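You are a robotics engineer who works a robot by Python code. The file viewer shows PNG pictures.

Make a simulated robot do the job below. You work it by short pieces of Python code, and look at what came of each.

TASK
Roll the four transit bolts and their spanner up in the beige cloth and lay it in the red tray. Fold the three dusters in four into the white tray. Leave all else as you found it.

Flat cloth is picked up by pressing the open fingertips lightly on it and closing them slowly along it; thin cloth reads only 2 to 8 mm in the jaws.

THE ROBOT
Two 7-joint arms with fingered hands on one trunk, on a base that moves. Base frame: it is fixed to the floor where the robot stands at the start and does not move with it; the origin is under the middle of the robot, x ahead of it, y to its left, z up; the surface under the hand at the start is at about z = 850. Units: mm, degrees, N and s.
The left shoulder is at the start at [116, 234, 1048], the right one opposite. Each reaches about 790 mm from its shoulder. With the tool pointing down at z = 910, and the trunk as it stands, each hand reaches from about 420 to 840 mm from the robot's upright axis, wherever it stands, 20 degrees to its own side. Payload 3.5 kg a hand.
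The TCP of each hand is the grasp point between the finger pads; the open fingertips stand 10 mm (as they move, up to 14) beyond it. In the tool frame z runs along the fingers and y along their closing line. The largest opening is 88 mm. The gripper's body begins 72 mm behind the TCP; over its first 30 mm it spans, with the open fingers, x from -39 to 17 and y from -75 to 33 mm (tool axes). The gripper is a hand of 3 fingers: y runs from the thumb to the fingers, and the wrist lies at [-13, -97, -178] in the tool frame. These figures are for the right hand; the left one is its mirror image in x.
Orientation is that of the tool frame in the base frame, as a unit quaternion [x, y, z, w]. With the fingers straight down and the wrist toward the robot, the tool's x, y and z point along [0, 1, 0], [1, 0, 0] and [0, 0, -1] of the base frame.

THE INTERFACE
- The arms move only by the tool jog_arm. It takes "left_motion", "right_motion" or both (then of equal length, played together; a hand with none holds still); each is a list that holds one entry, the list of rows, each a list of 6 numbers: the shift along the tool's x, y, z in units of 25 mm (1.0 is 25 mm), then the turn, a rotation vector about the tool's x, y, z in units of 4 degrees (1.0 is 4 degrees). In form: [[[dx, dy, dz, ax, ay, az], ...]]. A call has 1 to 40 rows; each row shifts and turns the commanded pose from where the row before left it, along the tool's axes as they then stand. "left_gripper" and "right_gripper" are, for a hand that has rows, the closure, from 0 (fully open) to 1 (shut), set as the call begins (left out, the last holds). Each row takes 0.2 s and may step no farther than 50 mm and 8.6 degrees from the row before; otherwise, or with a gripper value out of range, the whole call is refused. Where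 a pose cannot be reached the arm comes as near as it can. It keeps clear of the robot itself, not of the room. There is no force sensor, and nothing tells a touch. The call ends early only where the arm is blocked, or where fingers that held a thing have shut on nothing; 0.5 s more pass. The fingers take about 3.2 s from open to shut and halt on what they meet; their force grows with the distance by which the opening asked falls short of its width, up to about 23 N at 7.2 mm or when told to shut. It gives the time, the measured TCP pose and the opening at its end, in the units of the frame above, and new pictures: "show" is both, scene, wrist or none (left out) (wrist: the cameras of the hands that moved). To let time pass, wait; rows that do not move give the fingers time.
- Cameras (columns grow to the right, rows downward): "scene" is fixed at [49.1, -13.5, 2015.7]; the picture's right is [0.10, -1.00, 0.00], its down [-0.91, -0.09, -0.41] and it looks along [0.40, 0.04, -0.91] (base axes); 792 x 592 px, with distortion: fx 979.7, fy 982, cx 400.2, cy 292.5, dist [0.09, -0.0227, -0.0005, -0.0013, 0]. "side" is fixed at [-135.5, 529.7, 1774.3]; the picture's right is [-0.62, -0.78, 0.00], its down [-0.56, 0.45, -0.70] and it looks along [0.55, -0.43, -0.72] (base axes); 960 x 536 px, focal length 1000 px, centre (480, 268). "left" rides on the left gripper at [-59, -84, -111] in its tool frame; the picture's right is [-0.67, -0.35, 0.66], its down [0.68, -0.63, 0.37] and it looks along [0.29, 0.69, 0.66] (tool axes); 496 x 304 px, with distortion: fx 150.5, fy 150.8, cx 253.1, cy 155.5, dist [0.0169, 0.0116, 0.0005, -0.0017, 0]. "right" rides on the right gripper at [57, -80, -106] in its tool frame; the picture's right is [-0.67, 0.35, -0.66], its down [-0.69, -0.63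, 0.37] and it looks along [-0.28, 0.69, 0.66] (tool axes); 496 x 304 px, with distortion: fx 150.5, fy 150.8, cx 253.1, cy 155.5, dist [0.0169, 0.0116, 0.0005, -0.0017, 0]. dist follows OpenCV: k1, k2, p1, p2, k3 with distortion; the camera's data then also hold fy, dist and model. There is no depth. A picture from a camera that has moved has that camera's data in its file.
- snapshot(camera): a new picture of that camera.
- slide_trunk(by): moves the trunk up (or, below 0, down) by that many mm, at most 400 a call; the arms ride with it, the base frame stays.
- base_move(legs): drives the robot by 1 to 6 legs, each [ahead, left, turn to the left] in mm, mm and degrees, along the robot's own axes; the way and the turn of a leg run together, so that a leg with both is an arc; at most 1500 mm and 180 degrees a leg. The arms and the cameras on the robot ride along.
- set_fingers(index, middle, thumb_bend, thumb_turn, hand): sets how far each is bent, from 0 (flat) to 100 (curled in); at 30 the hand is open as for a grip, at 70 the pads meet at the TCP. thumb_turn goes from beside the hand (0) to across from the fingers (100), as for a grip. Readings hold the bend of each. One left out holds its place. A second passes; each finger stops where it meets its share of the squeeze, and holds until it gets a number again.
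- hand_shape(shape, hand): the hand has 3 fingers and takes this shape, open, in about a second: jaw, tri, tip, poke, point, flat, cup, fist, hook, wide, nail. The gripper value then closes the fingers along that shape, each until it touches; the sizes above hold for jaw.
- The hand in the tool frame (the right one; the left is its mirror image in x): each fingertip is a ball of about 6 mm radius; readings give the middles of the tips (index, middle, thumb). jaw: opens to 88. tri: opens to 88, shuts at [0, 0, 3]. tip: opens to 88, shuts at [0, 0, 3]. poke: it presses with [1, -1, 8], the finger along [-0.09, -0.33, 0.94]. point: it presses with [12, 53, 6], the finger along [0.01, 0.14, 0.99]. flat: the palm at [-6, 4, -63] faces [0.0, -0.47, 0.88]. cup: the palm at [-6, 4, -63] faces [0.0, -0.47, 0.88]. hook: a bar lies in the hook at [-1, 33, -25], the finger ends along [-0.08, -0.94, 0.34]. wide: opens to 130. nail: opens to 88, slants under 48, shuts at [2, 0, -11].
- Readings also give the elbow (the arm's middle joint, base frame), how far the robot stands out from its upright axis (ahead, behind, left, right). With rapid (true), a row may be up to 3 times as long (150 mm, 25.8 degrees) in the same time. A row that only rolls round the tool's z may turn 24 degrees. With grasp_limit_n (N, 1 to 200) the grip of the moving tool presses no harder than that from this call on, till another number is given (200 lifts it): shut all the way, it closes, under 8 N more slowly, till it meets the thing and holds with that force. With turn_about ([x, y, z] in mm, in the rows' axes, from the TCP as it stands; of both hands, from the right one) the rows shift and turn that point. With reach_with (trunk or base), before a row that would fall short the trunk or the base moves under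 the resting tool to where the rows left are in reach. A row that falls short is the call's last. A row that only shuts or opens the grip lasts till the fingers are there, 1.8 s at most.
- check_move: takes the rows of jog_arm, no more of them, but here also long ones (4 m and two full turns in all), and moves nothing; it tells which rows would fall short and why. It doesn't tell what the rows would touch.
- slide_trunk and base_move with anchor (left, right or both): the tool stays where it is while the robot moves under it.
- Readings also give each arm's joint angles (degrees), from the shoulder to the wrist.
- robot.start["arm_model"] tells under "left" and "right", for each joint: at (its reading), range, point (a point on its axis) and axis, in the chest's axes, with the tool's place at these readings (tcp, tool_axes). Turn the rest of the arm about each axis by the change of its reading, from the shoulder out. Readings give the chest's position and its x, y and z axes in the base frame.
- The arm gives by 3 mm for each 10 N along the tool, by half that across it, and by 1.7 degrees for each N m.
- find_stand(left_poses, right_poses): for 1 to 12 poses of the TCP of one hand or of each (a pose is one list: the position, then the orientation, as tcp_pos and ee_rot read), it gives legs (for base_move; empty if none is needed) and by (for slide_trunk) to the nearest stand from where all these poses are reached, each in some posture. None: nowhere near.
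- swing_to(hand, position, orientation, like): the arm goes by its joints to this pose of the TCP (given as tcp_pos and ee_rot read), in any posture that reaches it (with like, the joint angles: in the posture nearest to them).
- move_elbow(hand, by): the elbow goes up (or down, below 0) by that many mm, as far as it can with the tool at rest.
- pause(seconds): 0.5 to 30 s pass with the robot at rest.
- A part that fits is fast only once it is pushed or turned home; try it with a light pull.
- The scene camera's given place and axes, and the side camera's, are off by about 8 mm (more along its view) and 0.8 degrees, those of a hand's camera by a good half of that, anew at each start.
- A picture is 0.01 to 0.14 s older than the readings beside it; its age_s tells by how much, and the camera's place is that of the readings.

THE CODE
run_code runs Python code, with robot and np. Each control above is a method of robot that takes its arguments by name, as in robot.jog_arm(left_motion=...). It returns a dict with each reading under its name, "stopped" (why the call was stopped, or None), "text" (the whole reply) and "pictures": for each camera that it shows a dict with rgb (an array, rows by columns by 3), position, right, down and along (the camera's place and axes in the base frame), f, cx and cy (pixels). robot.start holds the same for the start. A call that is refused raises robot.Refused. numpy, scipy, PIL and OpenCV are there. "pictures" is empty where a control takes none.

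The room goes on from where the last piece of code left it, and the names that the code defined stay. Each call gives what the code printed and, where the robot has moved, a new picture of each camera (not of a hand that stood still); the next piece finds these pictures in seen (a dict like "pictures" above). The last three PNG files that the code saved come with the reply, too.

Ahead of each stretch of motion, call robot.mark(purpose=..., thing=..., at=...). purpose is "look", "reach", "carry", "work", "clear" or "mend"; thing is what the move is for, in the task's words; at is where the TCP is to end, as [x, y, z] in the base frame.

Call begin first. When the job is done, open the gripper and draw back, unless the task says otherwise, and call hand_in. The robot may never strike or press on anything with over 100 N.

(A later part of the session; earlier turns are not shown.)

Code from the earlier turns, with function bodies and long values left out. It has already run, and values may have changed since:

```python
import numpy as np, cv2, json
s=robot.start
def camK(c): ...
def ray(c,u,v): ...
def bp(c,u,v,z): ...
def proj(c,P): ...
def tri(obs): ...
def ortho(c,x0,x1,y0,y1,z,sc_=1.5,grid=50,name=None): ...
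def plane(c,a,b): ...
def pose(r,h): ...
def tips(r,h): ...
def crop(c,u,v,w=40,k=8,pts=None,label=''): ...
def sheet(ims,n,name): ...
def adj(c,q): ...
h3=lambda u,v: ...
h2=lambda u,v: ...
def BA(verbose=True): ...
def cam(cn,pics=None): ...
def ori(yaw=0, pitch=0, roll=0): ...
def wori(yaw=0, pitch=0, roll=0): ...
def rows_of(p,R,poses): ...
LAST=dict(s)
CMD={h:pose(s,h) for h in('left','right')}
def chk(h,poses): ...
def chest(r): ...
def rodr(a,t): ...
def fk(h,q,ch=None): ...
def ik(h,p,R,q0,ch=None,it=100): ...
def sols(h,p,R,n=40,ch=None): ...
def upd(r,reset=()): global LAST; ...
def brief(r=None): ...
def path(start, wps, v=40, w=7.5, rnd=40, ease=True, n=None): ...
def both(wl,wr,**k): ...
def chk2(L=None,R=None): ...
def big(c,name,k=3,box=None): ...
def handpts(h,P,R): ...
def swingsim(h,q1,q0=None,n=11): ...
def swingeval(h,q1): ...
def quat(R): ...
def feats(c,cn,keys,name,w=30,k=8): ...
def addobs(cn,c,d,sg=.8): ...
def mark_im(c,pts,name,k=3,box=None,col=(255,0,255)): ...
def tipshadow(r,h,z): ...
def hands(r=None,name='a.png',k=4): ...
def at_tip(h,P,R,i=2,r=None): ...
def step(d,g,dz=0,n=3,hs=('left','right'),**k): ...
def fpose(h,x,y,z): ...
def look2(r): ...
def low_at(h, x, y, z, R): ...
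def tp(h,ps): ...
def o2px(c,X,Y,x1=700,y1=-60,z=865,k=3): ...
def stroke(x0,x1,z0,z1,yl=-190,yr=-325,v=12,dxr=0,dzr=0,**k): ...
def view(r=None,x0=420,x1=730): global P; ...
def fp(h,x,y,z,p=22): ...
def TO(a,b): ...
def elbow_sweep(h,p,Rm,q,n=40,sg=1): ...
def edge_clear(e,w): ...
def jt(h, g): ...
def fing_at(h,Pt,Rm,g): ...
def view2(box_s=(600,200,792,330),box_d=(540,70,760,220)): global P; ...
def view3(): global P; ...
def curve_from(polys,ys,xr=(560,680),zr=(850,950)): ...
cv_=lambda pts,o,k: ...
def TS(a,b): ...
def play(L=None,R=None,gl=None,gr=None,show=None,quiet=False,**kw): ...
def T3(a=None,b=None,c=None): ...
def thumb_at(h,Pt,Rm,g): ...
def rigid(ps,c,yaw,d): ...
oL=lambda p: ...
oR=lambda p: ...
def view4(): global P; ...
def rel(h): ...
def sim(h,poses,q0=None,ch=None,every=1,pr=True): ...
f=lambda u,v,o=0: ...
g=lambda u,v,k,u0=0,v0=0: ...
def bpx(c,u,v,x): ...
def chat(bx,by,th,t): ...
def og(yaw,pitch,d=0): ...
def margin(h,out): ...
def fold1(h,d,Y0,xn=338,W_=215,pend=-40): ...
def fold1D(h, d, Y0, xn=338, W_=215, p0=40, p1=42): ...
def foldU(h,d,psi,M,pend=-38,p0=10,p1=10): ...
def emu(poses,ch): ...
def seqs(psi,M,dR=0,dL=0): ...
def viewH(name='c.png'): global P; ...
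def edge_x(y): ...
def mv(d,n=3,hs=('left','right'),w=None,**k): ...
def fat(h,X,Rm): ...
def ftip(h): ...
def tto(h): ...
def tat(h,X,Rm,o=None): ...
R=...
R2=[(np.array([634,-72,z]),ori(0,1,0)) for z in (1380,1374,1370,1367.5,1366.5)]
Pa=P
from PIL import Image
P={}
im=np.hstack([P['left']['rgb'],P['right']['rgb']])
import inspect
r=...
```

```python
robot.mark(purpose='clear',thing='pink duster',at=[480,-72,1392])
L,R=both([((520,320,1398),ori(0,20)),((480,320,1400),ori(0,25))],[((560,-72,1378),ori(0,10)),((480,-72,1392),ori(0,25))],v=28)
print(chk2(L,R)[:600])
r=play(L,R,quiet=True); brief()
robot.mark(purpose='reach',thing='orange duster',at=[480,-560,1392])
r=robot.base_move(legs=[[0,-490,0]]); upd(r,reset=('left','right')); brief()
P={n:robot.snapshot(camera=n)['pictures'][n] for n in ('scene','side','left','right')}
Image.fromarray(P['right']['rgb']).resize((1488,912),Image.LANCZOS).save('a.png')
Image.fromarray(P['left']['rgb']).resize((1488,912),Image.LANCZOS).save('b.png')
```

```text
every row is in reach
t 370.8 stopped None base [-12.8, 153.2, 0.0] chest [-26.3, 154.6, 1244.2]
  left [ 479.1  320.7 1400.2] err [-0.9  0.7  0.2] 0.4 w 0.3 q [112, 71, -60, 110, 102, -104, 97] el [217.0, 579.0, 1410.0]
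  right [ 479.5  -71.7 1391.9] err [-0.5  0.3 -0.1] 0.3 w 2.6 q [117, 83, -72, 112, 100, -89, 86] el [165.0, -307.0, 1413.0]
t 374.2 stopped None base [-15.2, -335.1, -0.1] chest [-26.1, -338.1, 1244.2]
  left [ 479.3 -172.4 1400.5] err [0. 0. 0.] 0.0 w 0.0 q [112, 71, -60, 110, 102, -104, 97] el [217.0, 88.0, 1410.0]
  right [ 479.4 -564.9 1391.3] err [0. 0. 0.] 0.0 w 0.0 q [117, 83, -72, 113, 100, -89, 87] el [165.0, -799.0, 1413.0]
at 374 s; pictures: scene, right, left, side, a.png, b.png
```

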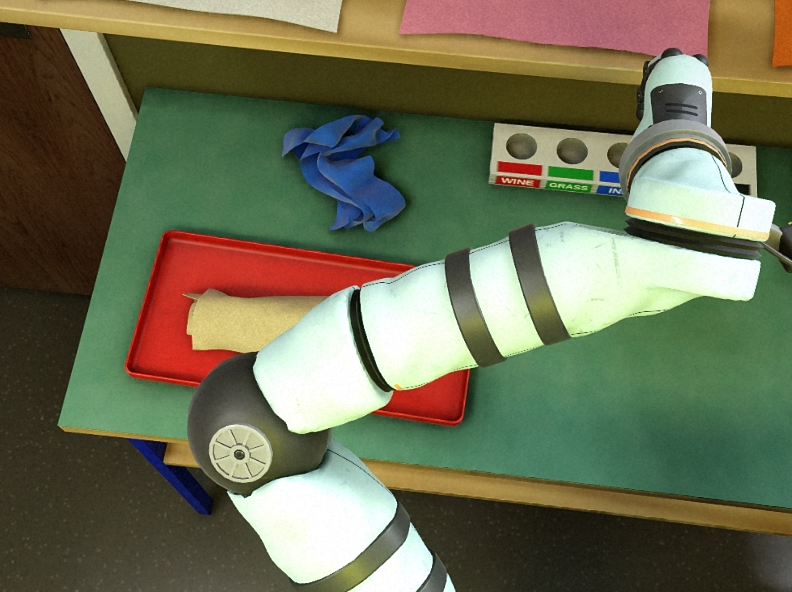

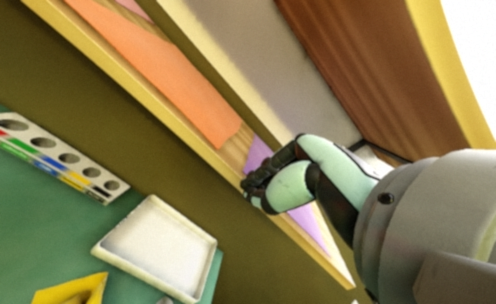

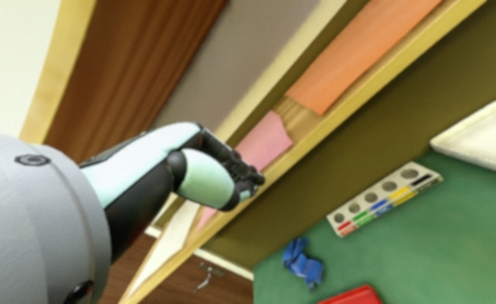

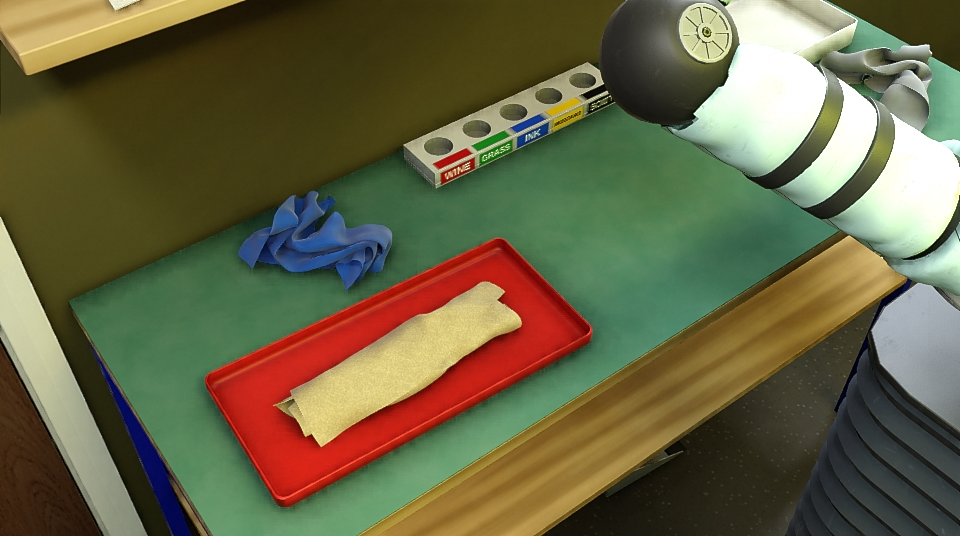

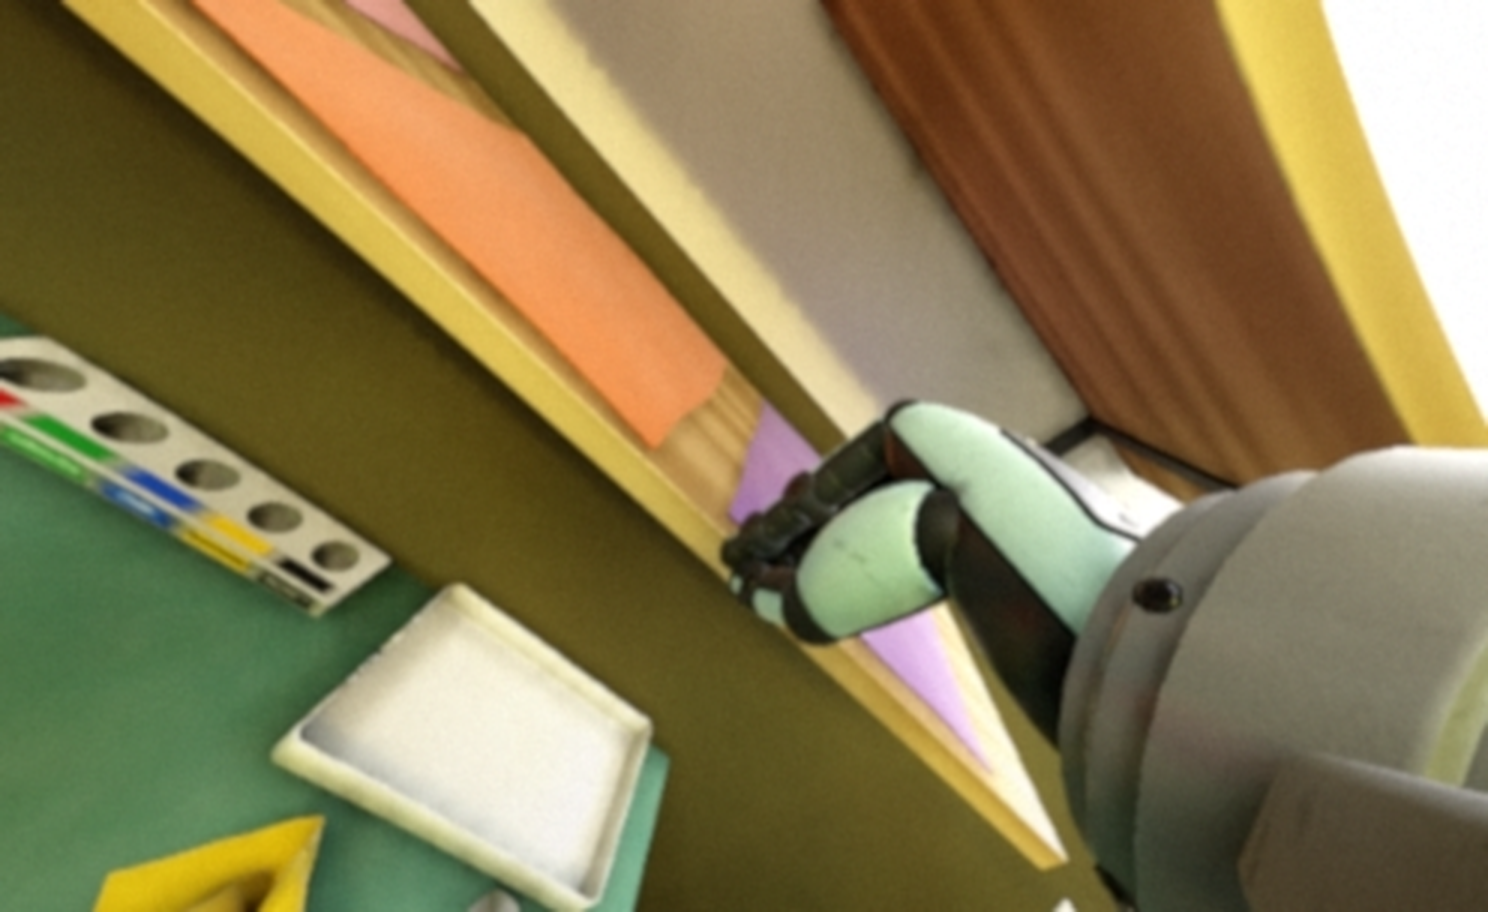

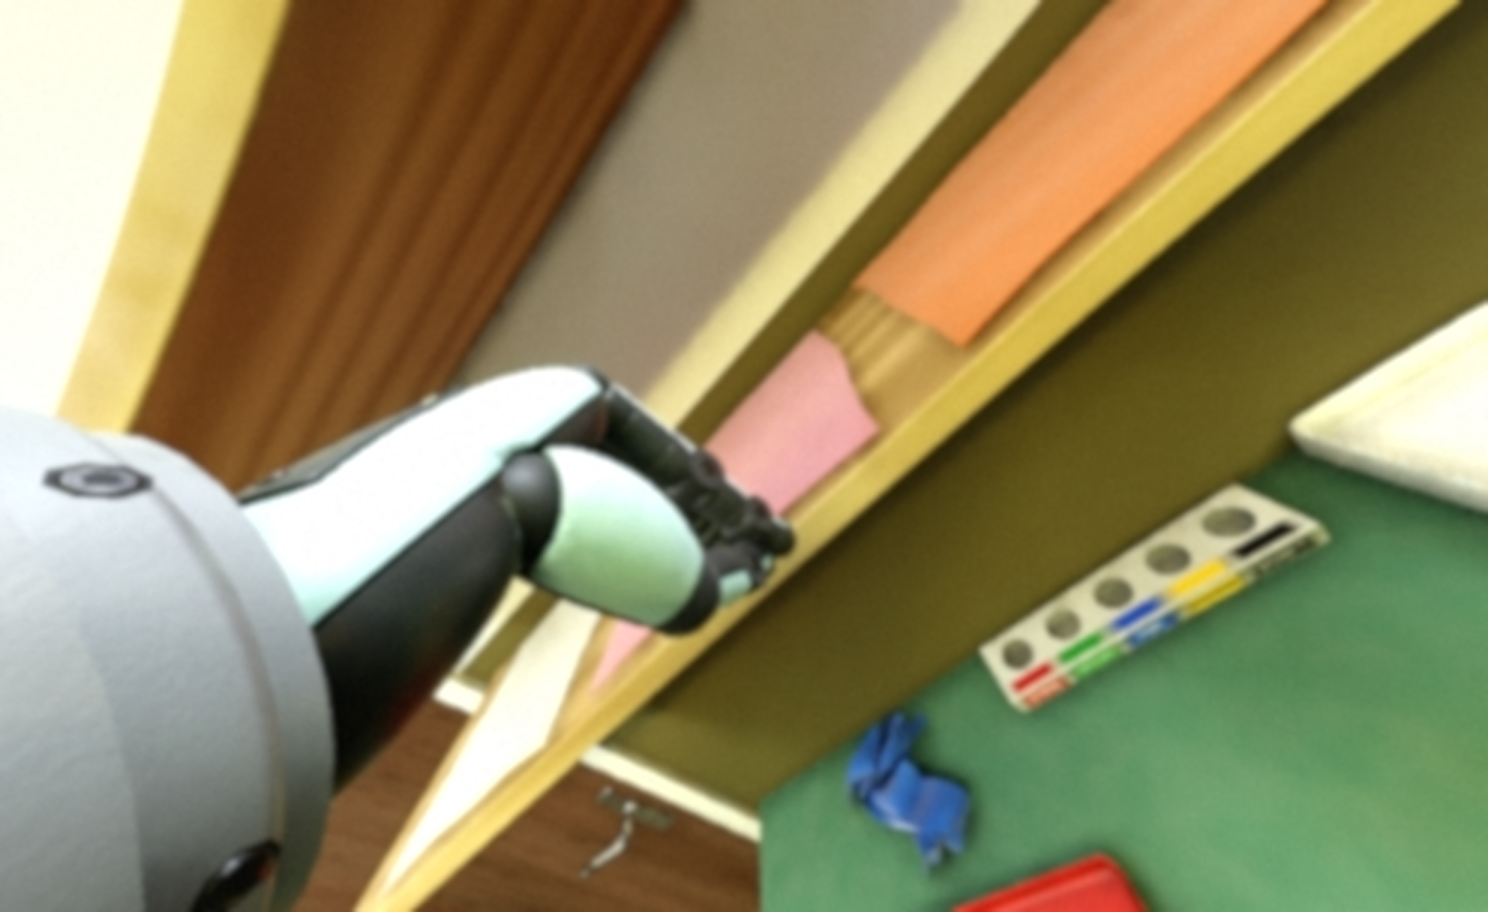

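```python
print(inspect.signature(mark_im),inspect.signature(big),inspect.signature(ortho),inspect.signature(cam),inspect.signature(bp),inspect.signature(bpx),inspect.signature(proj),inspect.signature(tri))
def avg(n,k=6):
    ps=[robot.snapshot(camera=n)['pictures'][n] for _ in range(k)]
    c=dict(ps[0]); c['rgb']=np.mean([p['rgb'].astype(float) for p in ps],0).round().astype(np.uint8); return c
def crop(c,box,sc,g=1.0):
    im=c['rgb'][box[1]:box[3],box[0]:box[2]].astype(float)/255
    im=(np.clip(im,0,1)**(1/g)*255).astype(np.uint8)
    return np.array(Image.fromarray(im).resize((im.shape[1]*sc,im.shape[0]*sc),Image.BICUBIC))
A=avg('scene');B=avg('side')
Image.fromarray(crop(A,(270,100,420,245),8,1.6)).save('a.png')
Image.fromarray(crop(B,(228,178,403,300),8,1.6)).save('b.png')
Image.fromarray(crop(s['pictures']['side'],(690,0,960,170),6,1.2)).save('c.png')
```

```text
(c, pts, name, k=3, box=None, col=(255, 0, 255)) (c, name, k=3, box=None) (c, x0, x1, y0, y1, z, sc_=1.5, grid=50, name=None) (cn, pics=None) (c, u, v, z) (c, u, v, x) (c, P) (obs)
at 374 s; pictures: a.png, b.png, c.png
```

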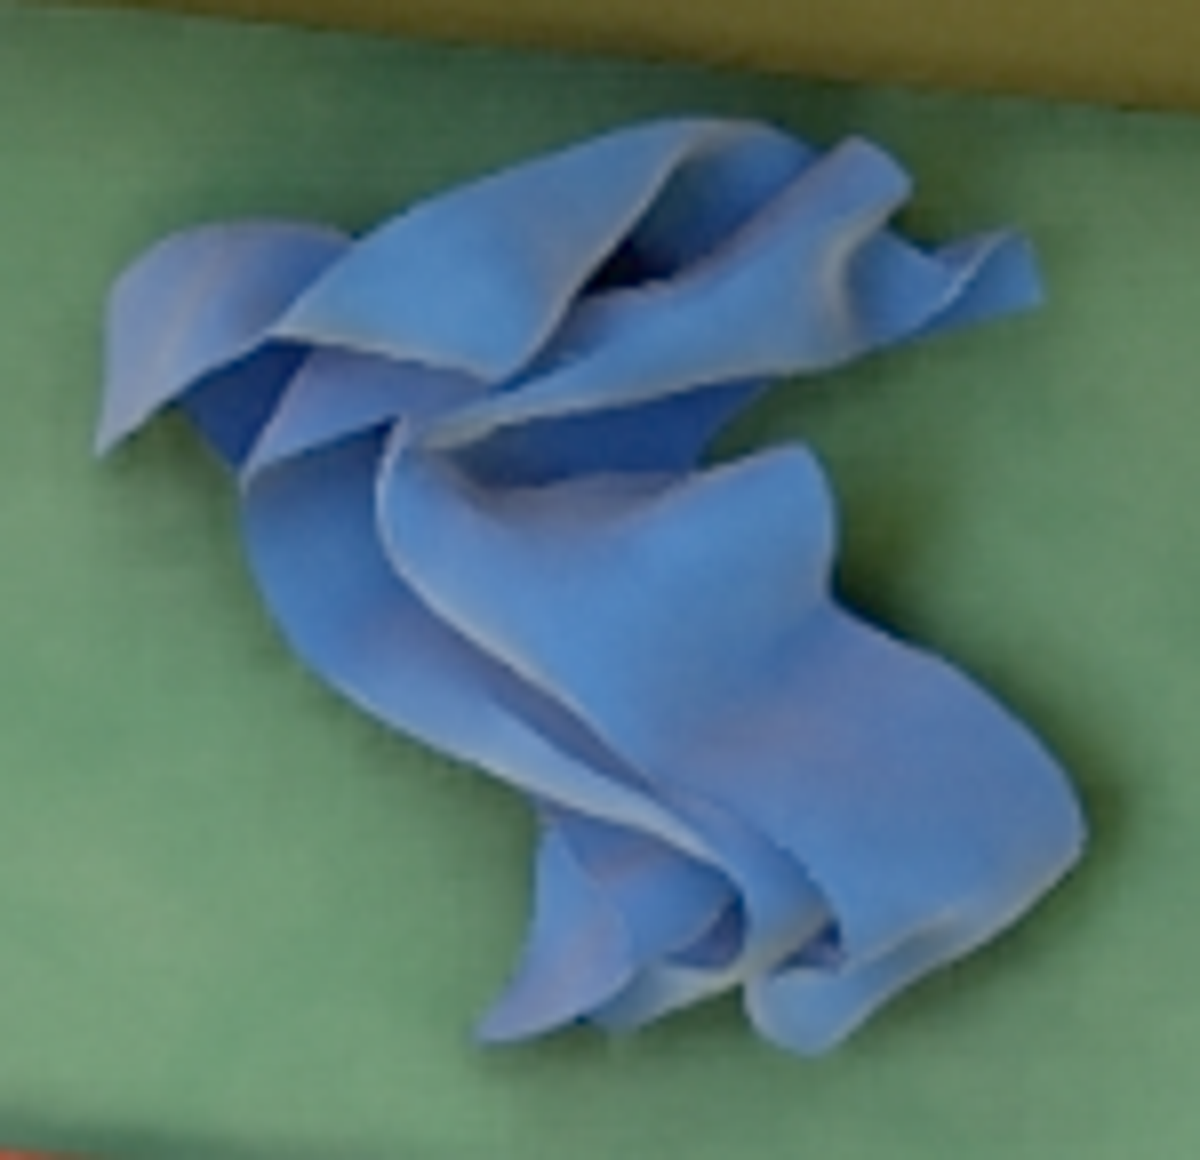

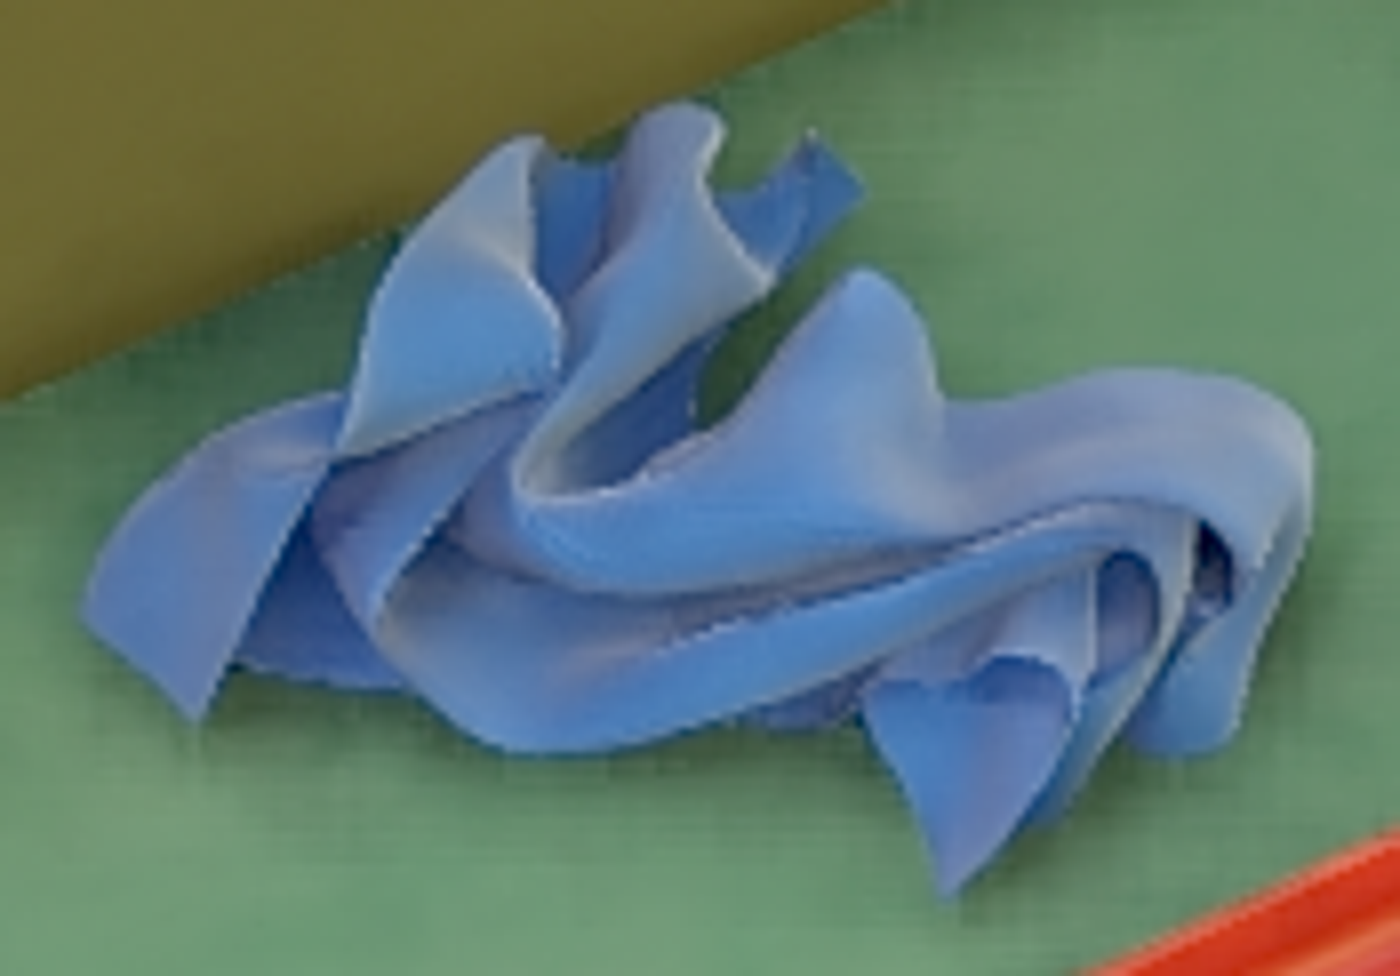

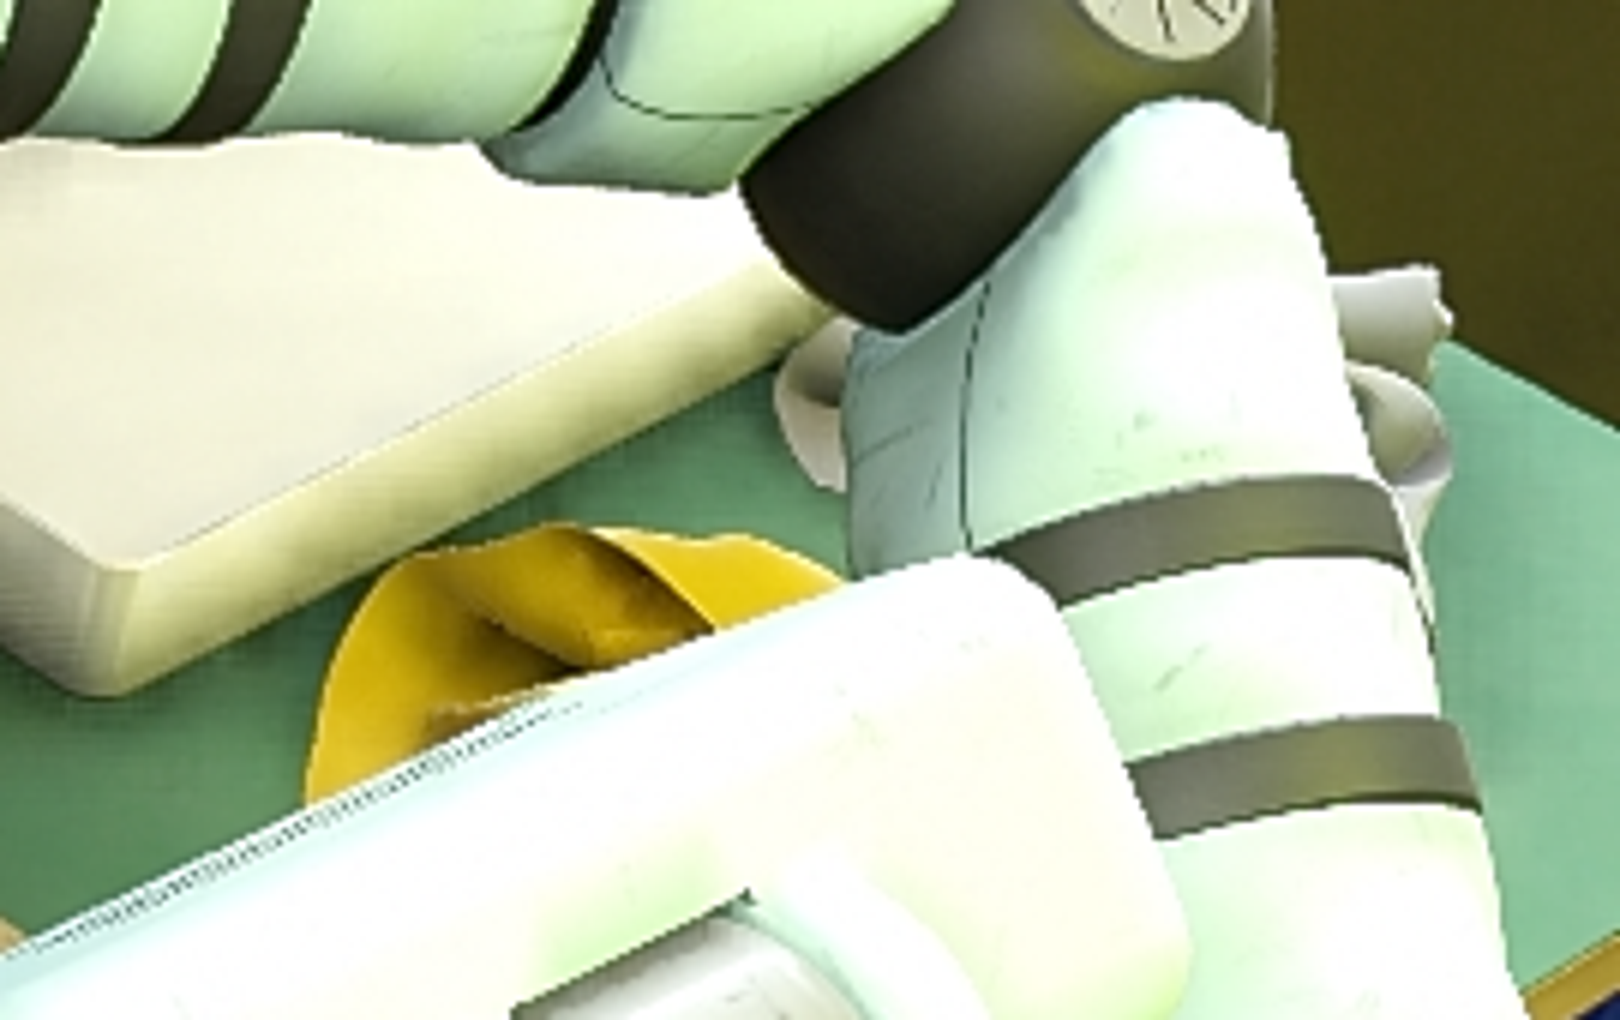

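```python
robot.mark(purpose='reach',thing='yellow duster',at=[470,-500,1060])
r=robot.slide_trunk(by=-190); upd(r,reset=('left','right')); brief()
L,R=both([((470,-200,1080),ori(0,10))],[((470,-480,1080),ori(0,10))],v=35)
print(chk2(L,R)[:600])
r=play(L,R,gl=0.4,gr=0.4,quiet=True); brief()
P={n:avg(n,3) for n in ('scene','side','left','right')}
Image.fromarray(P['right']['rgb']).resize((1488,912),Image.LANCZOS).save('a.png')
Image.fromarray(crop(P['side'],(690,0,960,220),5,1.2)).save('c.png')
```

```text
t 377.1 stopped None base [-15.2, -335.0, -0.1] chest [41.4, -336.8, 1043.9]
  left [ 476.4 -170.5 1212.6] err [0. 0. 0.] 0.0 w 0.0 q [134, 79, -61, 119, 115, -114, 106] el [258.0, 99.0, 1218.0]
  right [ 476.4 -563.1 1203.8] err [0. 0. 0.] 0.0 w 0.0 q [123, 89, -51, 121, 114, -110, 96] el [228.0, -811.0, 1185.0]
every row is in reach
t 379.4 stopped None base [-15.2, -335.0, -0.1] chest [43.1, -336.6, 1043.7]
  left [ 473.4 -200.7 1077.5] err [ 3.4 -0.7 -2.5] 0.1 w 51.7 q [125, 75, -68, 128, 114, -109, 117] el [289.0, 91.0, 1192.0]
  right [ 473.4 -480.5 1077.2] err [ 3.4 -0.5 -2.8] 0.2 w 52.3 q [120, 75, -63, 128, 115, -112, 116] el [291.0, -769.0, 1180.0]
at 379 s; pictures: scene, right, left, side, a.png, c.png
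```

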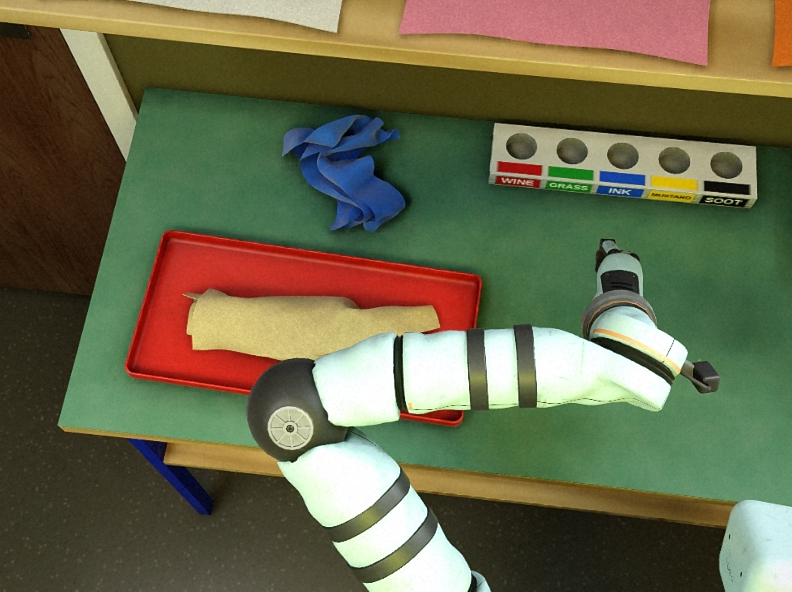

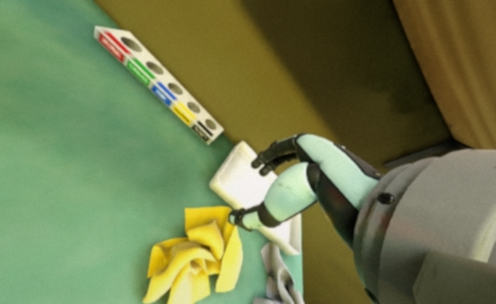

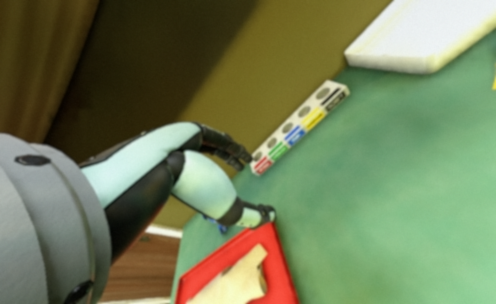

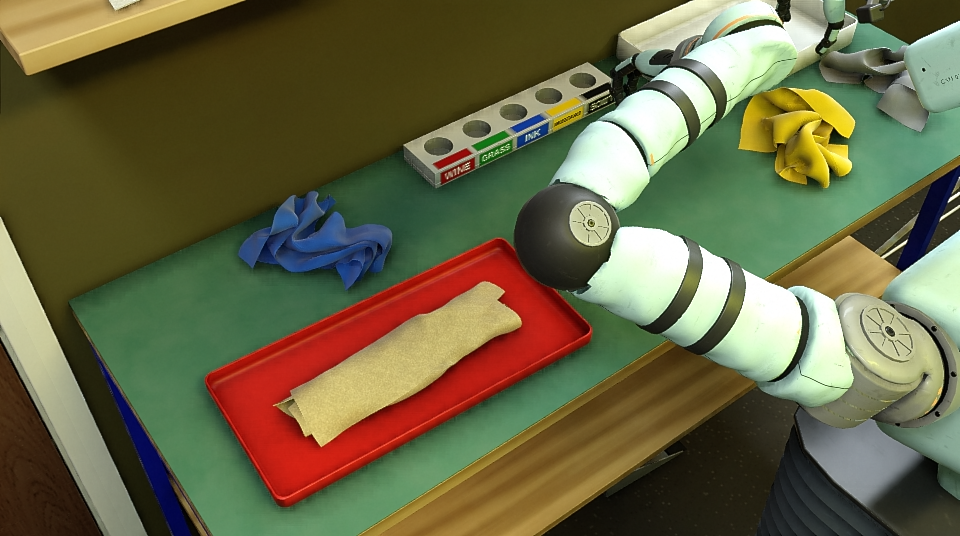

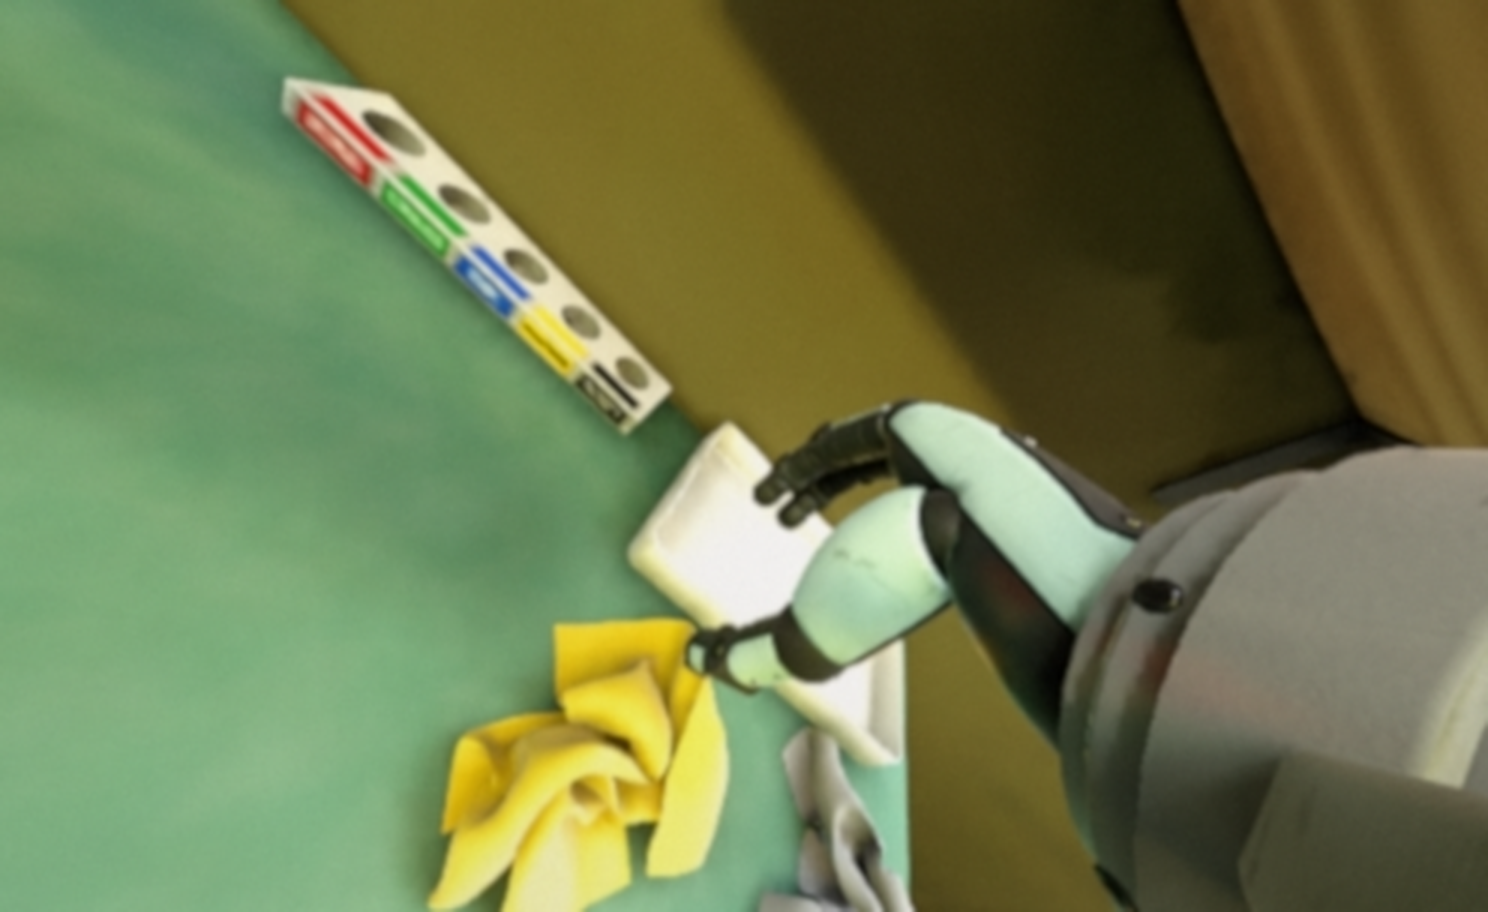

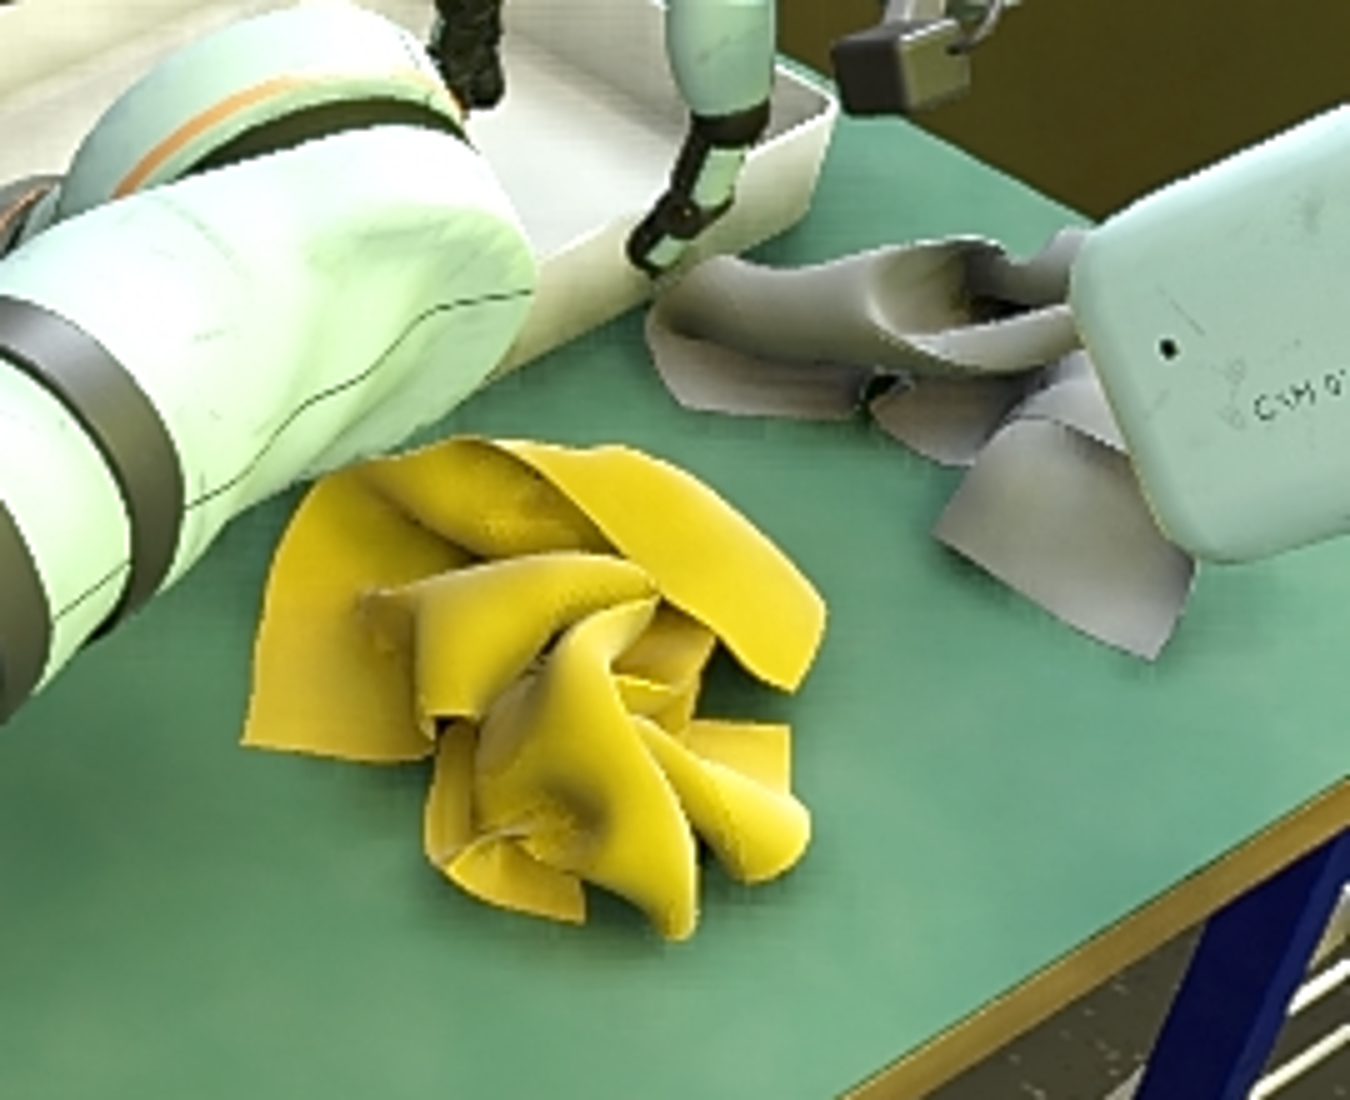

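```python
cs=cam('side',P); cr=cam('right',P); cc=cam('scene',P)
print(type(cs), cs.keys() if isinstance(cs,dict) else None)
def uv(x,y,box,sc): return (box[0]+(x+.5)/sc-.5, box[1]+(y+.5)/sc-.5)
S={'A':(245,742),'B':(793,692),'C':(790,726),'D':(583,922),'f1':(680,938),'f2':(808,825),'B2':(826,610),'top':(655,590)}
Rr={'A':(556,625),'B':(648,876),'C':(630,880),'D':(443,832),'f1':(432,908),'B2':(700,870)}
for k,v in S.items():
    a=uv(*v,(690,0),5); 
    o=f"{k} side@852 {bp(cs,*a,852).round()}"
    if k in Rr:
        b=uv(*Rr[k],(0,0),3); o+=f" right@852 {bp(cr,*b,852).round()} tri {tri([(cs,*a),(cr,*b)])}"
    print(o)
Image.fromarray(crop(P['right'],(130,190,310,304),7,0.9)).save('a.png')
print(robot.start['arm_model']['left'])
```

```text
<class 'dict'> dict_keys(['position', 'right', 'down', 'along', 'f', 'cx', 'cy', 'age_s', 'rgb'])
A side@852 [ 527. -485.  852.] right@852 [ 529. -487.  852.] tri (array([ 529.3, -487. ,  849.8]), [np.float64(0.4035107807784335), np.float64(0.40351078077842)])
B side@852 [ 442. -631.  852.] right@852 [ 440. -627.  852.] tri (array([ 438.2, -622.9,  858.5]), [np.float64(0.07514171528618292), np.float64(0.07514171528622378)])
C side@852 [ 433. -617.  852.] right@852 [ 434. -616.  852.] tri (array([ 433.2, -616. ,  852.4]), [np.float64(0.8533926835504645), np.float64(0.8533926835505977)])
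D side@852 [ 414. -498.  852.] right@852 [ 416. -501.  852.] tri (array([ 416.3, -502.3,  848.3]), [np.float64(0.1680817008843482), np.float64(0.16808170088429344)])
f1 side@852 [ 393. -514.  852.] right@852 [ 394. -517.  852.] tri (array([ 394.1, -518.1,  848.8]), [np.float64(0.3779788576284603), np.float64(0.3779788576284862)])
f2 side@852 [ 401. -584.  852.]
B2 side@852 [ 461. -672.  852.] right@852 [ 456. -666.  852.] tri (array([ 452.5, -655.7,  864.7]), [np.float64(0.5429820700253897), np.float64(0.5429820700251514)])
top side@852 [ 499. -639.  852.]
{'at': [93.97, 91.92, -35.97, 114.41, 127.54, -114.36, 85.76], 'range': [[-66.0, 170.0], [-23.0, 147.0], [-147.0, 147.0], [2.0, 144.0], [-164.0, 164.0], [-164.0, 164.0], [-172.0, 172.0]], 'point': [[35.4, 172.3, 0.4], [55.2, 233.3, 20.9], [78.8, 316.1, 48.4], [148.5, 497.7, 134.6], [193.7, 449.2, 204.0], [262.3, 305.1, 314.9], [306.4, 305.1, 282.0]], 'axis': [[0.0014, -0.9551, -0.2962], [-0.0731, -0.2955, 0.9525], [-0.2613, -0.9161, -0.3042], [0.8219, -0.0459, -0.5678], [-0.3529, 0.7414, -0.5708], [-0.9172, -0.0646, -0.3932], [-0.8016, -0.001, 0.5979]], 'slides': [False, False, False, False, False, False, False], 'tcp': [405.2, 292.6, 171.4], 'tool_axes': [[-0.0009, 1.0, 0.0004], [0.9599, 0.0007, 0.2804], [0.2804, 0.0007, -0.9599]]}
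at 379 s; pictures: a.png
```

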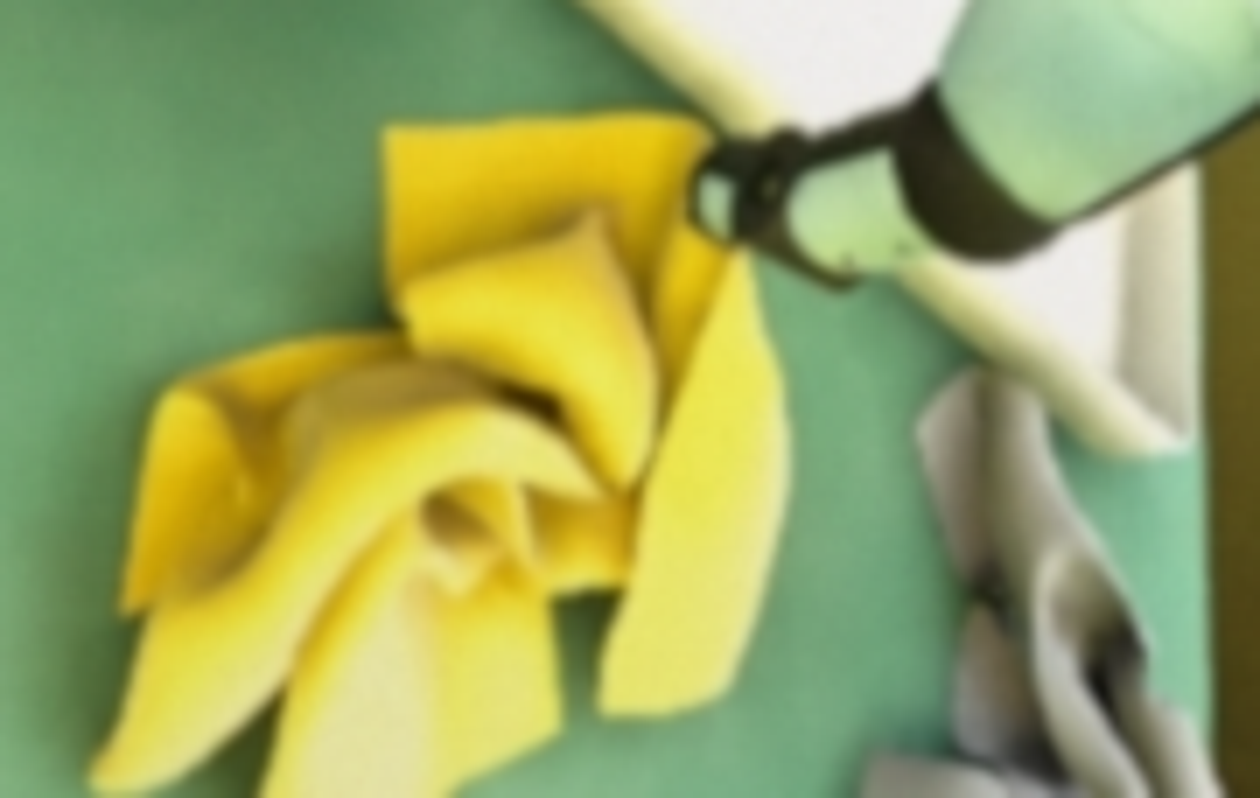

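```python
print(LAST['left_fingertips'],LAST['right_fingertips'],LAST['left_bend'])
for k,v in {'e1':(265,580),'e2':(310,485),'e3':(425,760),'e4':(360,600),'e5':(420,712)}.items(): print(k,bp(cs,*uv(*v,(690,0),5),852).round())
for k,v in {'e1':(560,120),'e2':(690,118),'e3':(388,290),'e4':(598,210),'e5':(405,300)}.items(): print(k,bp(cr,*uv(*v,(130,190),7),852).round())
```

```text
[[-6.0, 32.1, 3.9], [9.3, 32.0, 3.5], [0.8, -32.6, 1.4]] [[5.3, 32.5, 2.6], [-9.7, 31.0, 2.9], [-1.4, -32.9, 1.7]] [46.0, 46.0, 49.0, 100.0]
e1 [ 576. -549.  852.]
e2 [ 600. -598.  852.]
e3 [ 489. -520.  852.]
e4 [ 552. -564.  852.]
e5 [ 505. -536.  852.]
e1 [ 565. -533.  852.]
e2 [ 598. -579.  852.]
e3 [ 493. -513.  852.]
e4 [ 548. -561.  852.]
e5 [ 493. -519.  852.]
at 379 s; pictures: none, as the robot has not moved
```

```python
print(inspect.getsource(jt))
for g in (0,.2,.4,.5,.6,.7,.8,.9,1): print(g,jt('left',g).round(1).tolist())
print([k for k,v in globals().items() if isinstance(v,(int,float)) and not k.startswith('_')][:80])
Rp=ori(-90,2); 
pA=fing_at('left',(524,-521,857),Rp,.62)
print(pA[0])
L=path(CMD['left'],[(pA[0]+[0,15,70],Rp),(pA[0]+[0,0,15],Rp)],v=35)
R=path(CMD['right'],[((470,-640,1050),ori(0,0))],v=35,n=len(L))
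print(len(L)); print(chk2(L,R)[:900]); o=sim('left',L,every=3); o=sim('right',R,every=5)
```

```text
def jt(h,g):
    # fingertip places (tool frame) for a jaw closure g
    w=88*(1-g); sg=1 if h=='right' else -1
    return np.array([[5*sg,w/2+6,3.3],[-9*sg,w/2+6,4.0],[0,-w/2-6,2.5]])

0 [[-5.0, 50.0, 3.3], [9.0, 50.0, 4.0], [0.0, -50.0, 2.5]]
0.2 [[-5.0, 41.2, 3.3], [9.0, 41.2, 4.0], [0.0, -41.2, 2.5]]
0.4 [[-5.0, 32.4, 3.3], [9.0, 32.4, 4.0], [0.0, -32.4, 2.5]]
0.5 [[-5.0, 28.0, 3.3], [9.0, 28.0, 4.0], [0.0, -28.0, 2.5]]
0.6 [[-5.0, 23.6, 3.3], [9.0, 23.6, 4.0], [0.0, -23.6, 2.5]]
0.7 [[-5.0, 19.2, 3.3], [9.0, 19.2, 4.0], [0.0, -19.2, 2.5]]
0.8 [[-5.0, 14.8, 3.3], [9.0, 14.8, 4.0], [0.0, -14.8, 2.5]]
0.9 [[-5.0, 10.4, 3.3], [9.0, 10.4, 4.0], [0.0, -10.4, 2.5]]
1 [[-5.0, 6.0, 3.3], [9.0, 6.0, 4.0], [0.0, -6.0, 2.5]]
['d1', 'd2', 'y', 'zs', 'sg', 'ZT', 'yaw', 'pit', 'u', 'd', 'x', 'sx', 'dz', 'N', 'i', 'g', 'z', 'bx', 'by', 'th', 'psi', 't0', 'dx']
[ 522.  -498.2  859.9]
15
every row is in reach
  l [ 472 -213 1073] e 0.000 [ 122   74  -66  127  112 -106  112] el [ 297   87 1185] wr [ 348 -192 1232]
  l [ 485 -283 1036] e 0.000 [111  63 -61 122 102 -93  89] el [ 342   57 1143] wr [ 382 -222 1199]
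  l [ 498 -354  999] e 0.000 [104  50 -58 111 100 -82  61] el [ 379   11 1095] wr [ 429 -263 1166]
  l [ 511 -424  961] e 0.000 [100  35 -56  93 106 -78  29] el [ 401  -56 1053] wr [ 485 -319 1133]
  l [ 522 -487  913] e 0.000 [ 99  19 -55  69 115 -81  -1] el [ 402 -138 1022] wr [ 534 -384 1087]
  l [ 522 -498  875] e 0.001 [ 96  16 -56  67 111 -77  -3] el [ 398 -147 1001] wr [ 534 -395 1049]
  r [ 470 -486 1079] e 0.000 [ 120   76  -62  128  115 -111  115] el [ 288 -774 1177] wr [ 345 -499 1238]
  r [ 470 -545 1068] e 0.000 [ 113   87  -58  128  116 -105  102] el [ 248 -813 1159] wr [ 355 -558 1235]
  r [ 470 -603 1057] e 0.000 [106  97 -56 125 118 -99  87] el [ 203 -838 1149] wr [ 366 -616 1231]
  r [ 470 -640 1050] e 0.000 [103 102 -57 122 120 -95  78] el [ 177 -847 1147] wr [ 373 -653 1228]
at 379 s; pictures: scene, side
```

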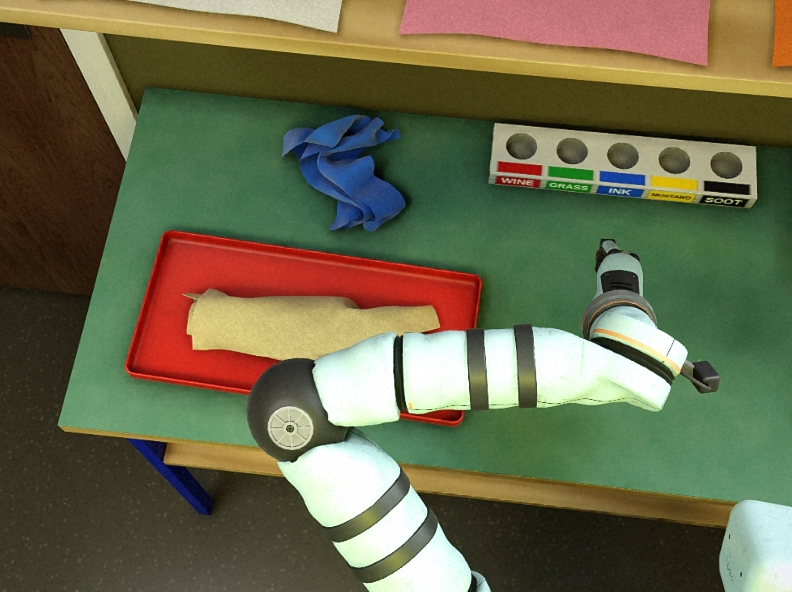

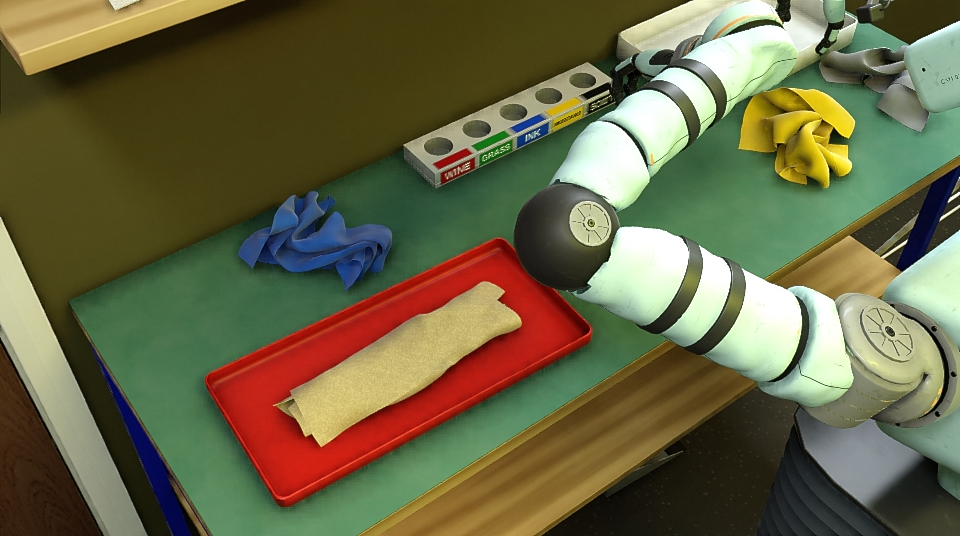

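```python
def V(h=None,k=3,name='c.png',pts=None):
    global P,CS,CC,CL,CR
    P={n:avg(n,2) for n in ('scene','side','left','right')}
    CS,CC,CL,CR=cam('side',P),cam('scene',P),cam('left',P),cam('right',P)
    if h is None:
        Image.fromarray(np.hstack([mark_im(CL,pts,None,2),mark_im(CR,pts,None,2)])).save(name)
    else: mark_im(CL if h=='left' else CR,pts,name,k)
robot.mark(purpose='reach',thing='yellow duster',at=[522,-498,860])
R=path(CMD['right'],[((470,-660,1050),ori(0,0))],v=35,n=len(L))
r=play(L,R,gl=.62)
V('left',name='a.png',pts=[(529,-487,852)]);V('right',name='b.png')
print(tips(r,'left').round(1))
```

```text
t 383.5 stopped None base [-15.2, -335.0, -0.1] chest [43.3, -338.2, 1043.7]
  left [ 524.9 -498.5  872.4] err [ 2.9 -0.3 -2.5] 0.5 w 34.6 q [96, 16, -56, 67, 111, -78, -3] el [398.0, -146.0, 1001.0]
  right [ 472.5 -659.9 1047.3] err [ 2.5  0.1 -2.7] 0.2 w 52.3 q [101, 105, -56, 122, 120, -92, 73] el [161.1, -850.0, 1148.0]
[[ 519.2 -521.7  869.7]
 [ 534.5 -521.6  870.5]
 [ 524.4 -474.9  869.6]]
at 384 s; pictures: scene, right, left, side, a.png, b.png
```

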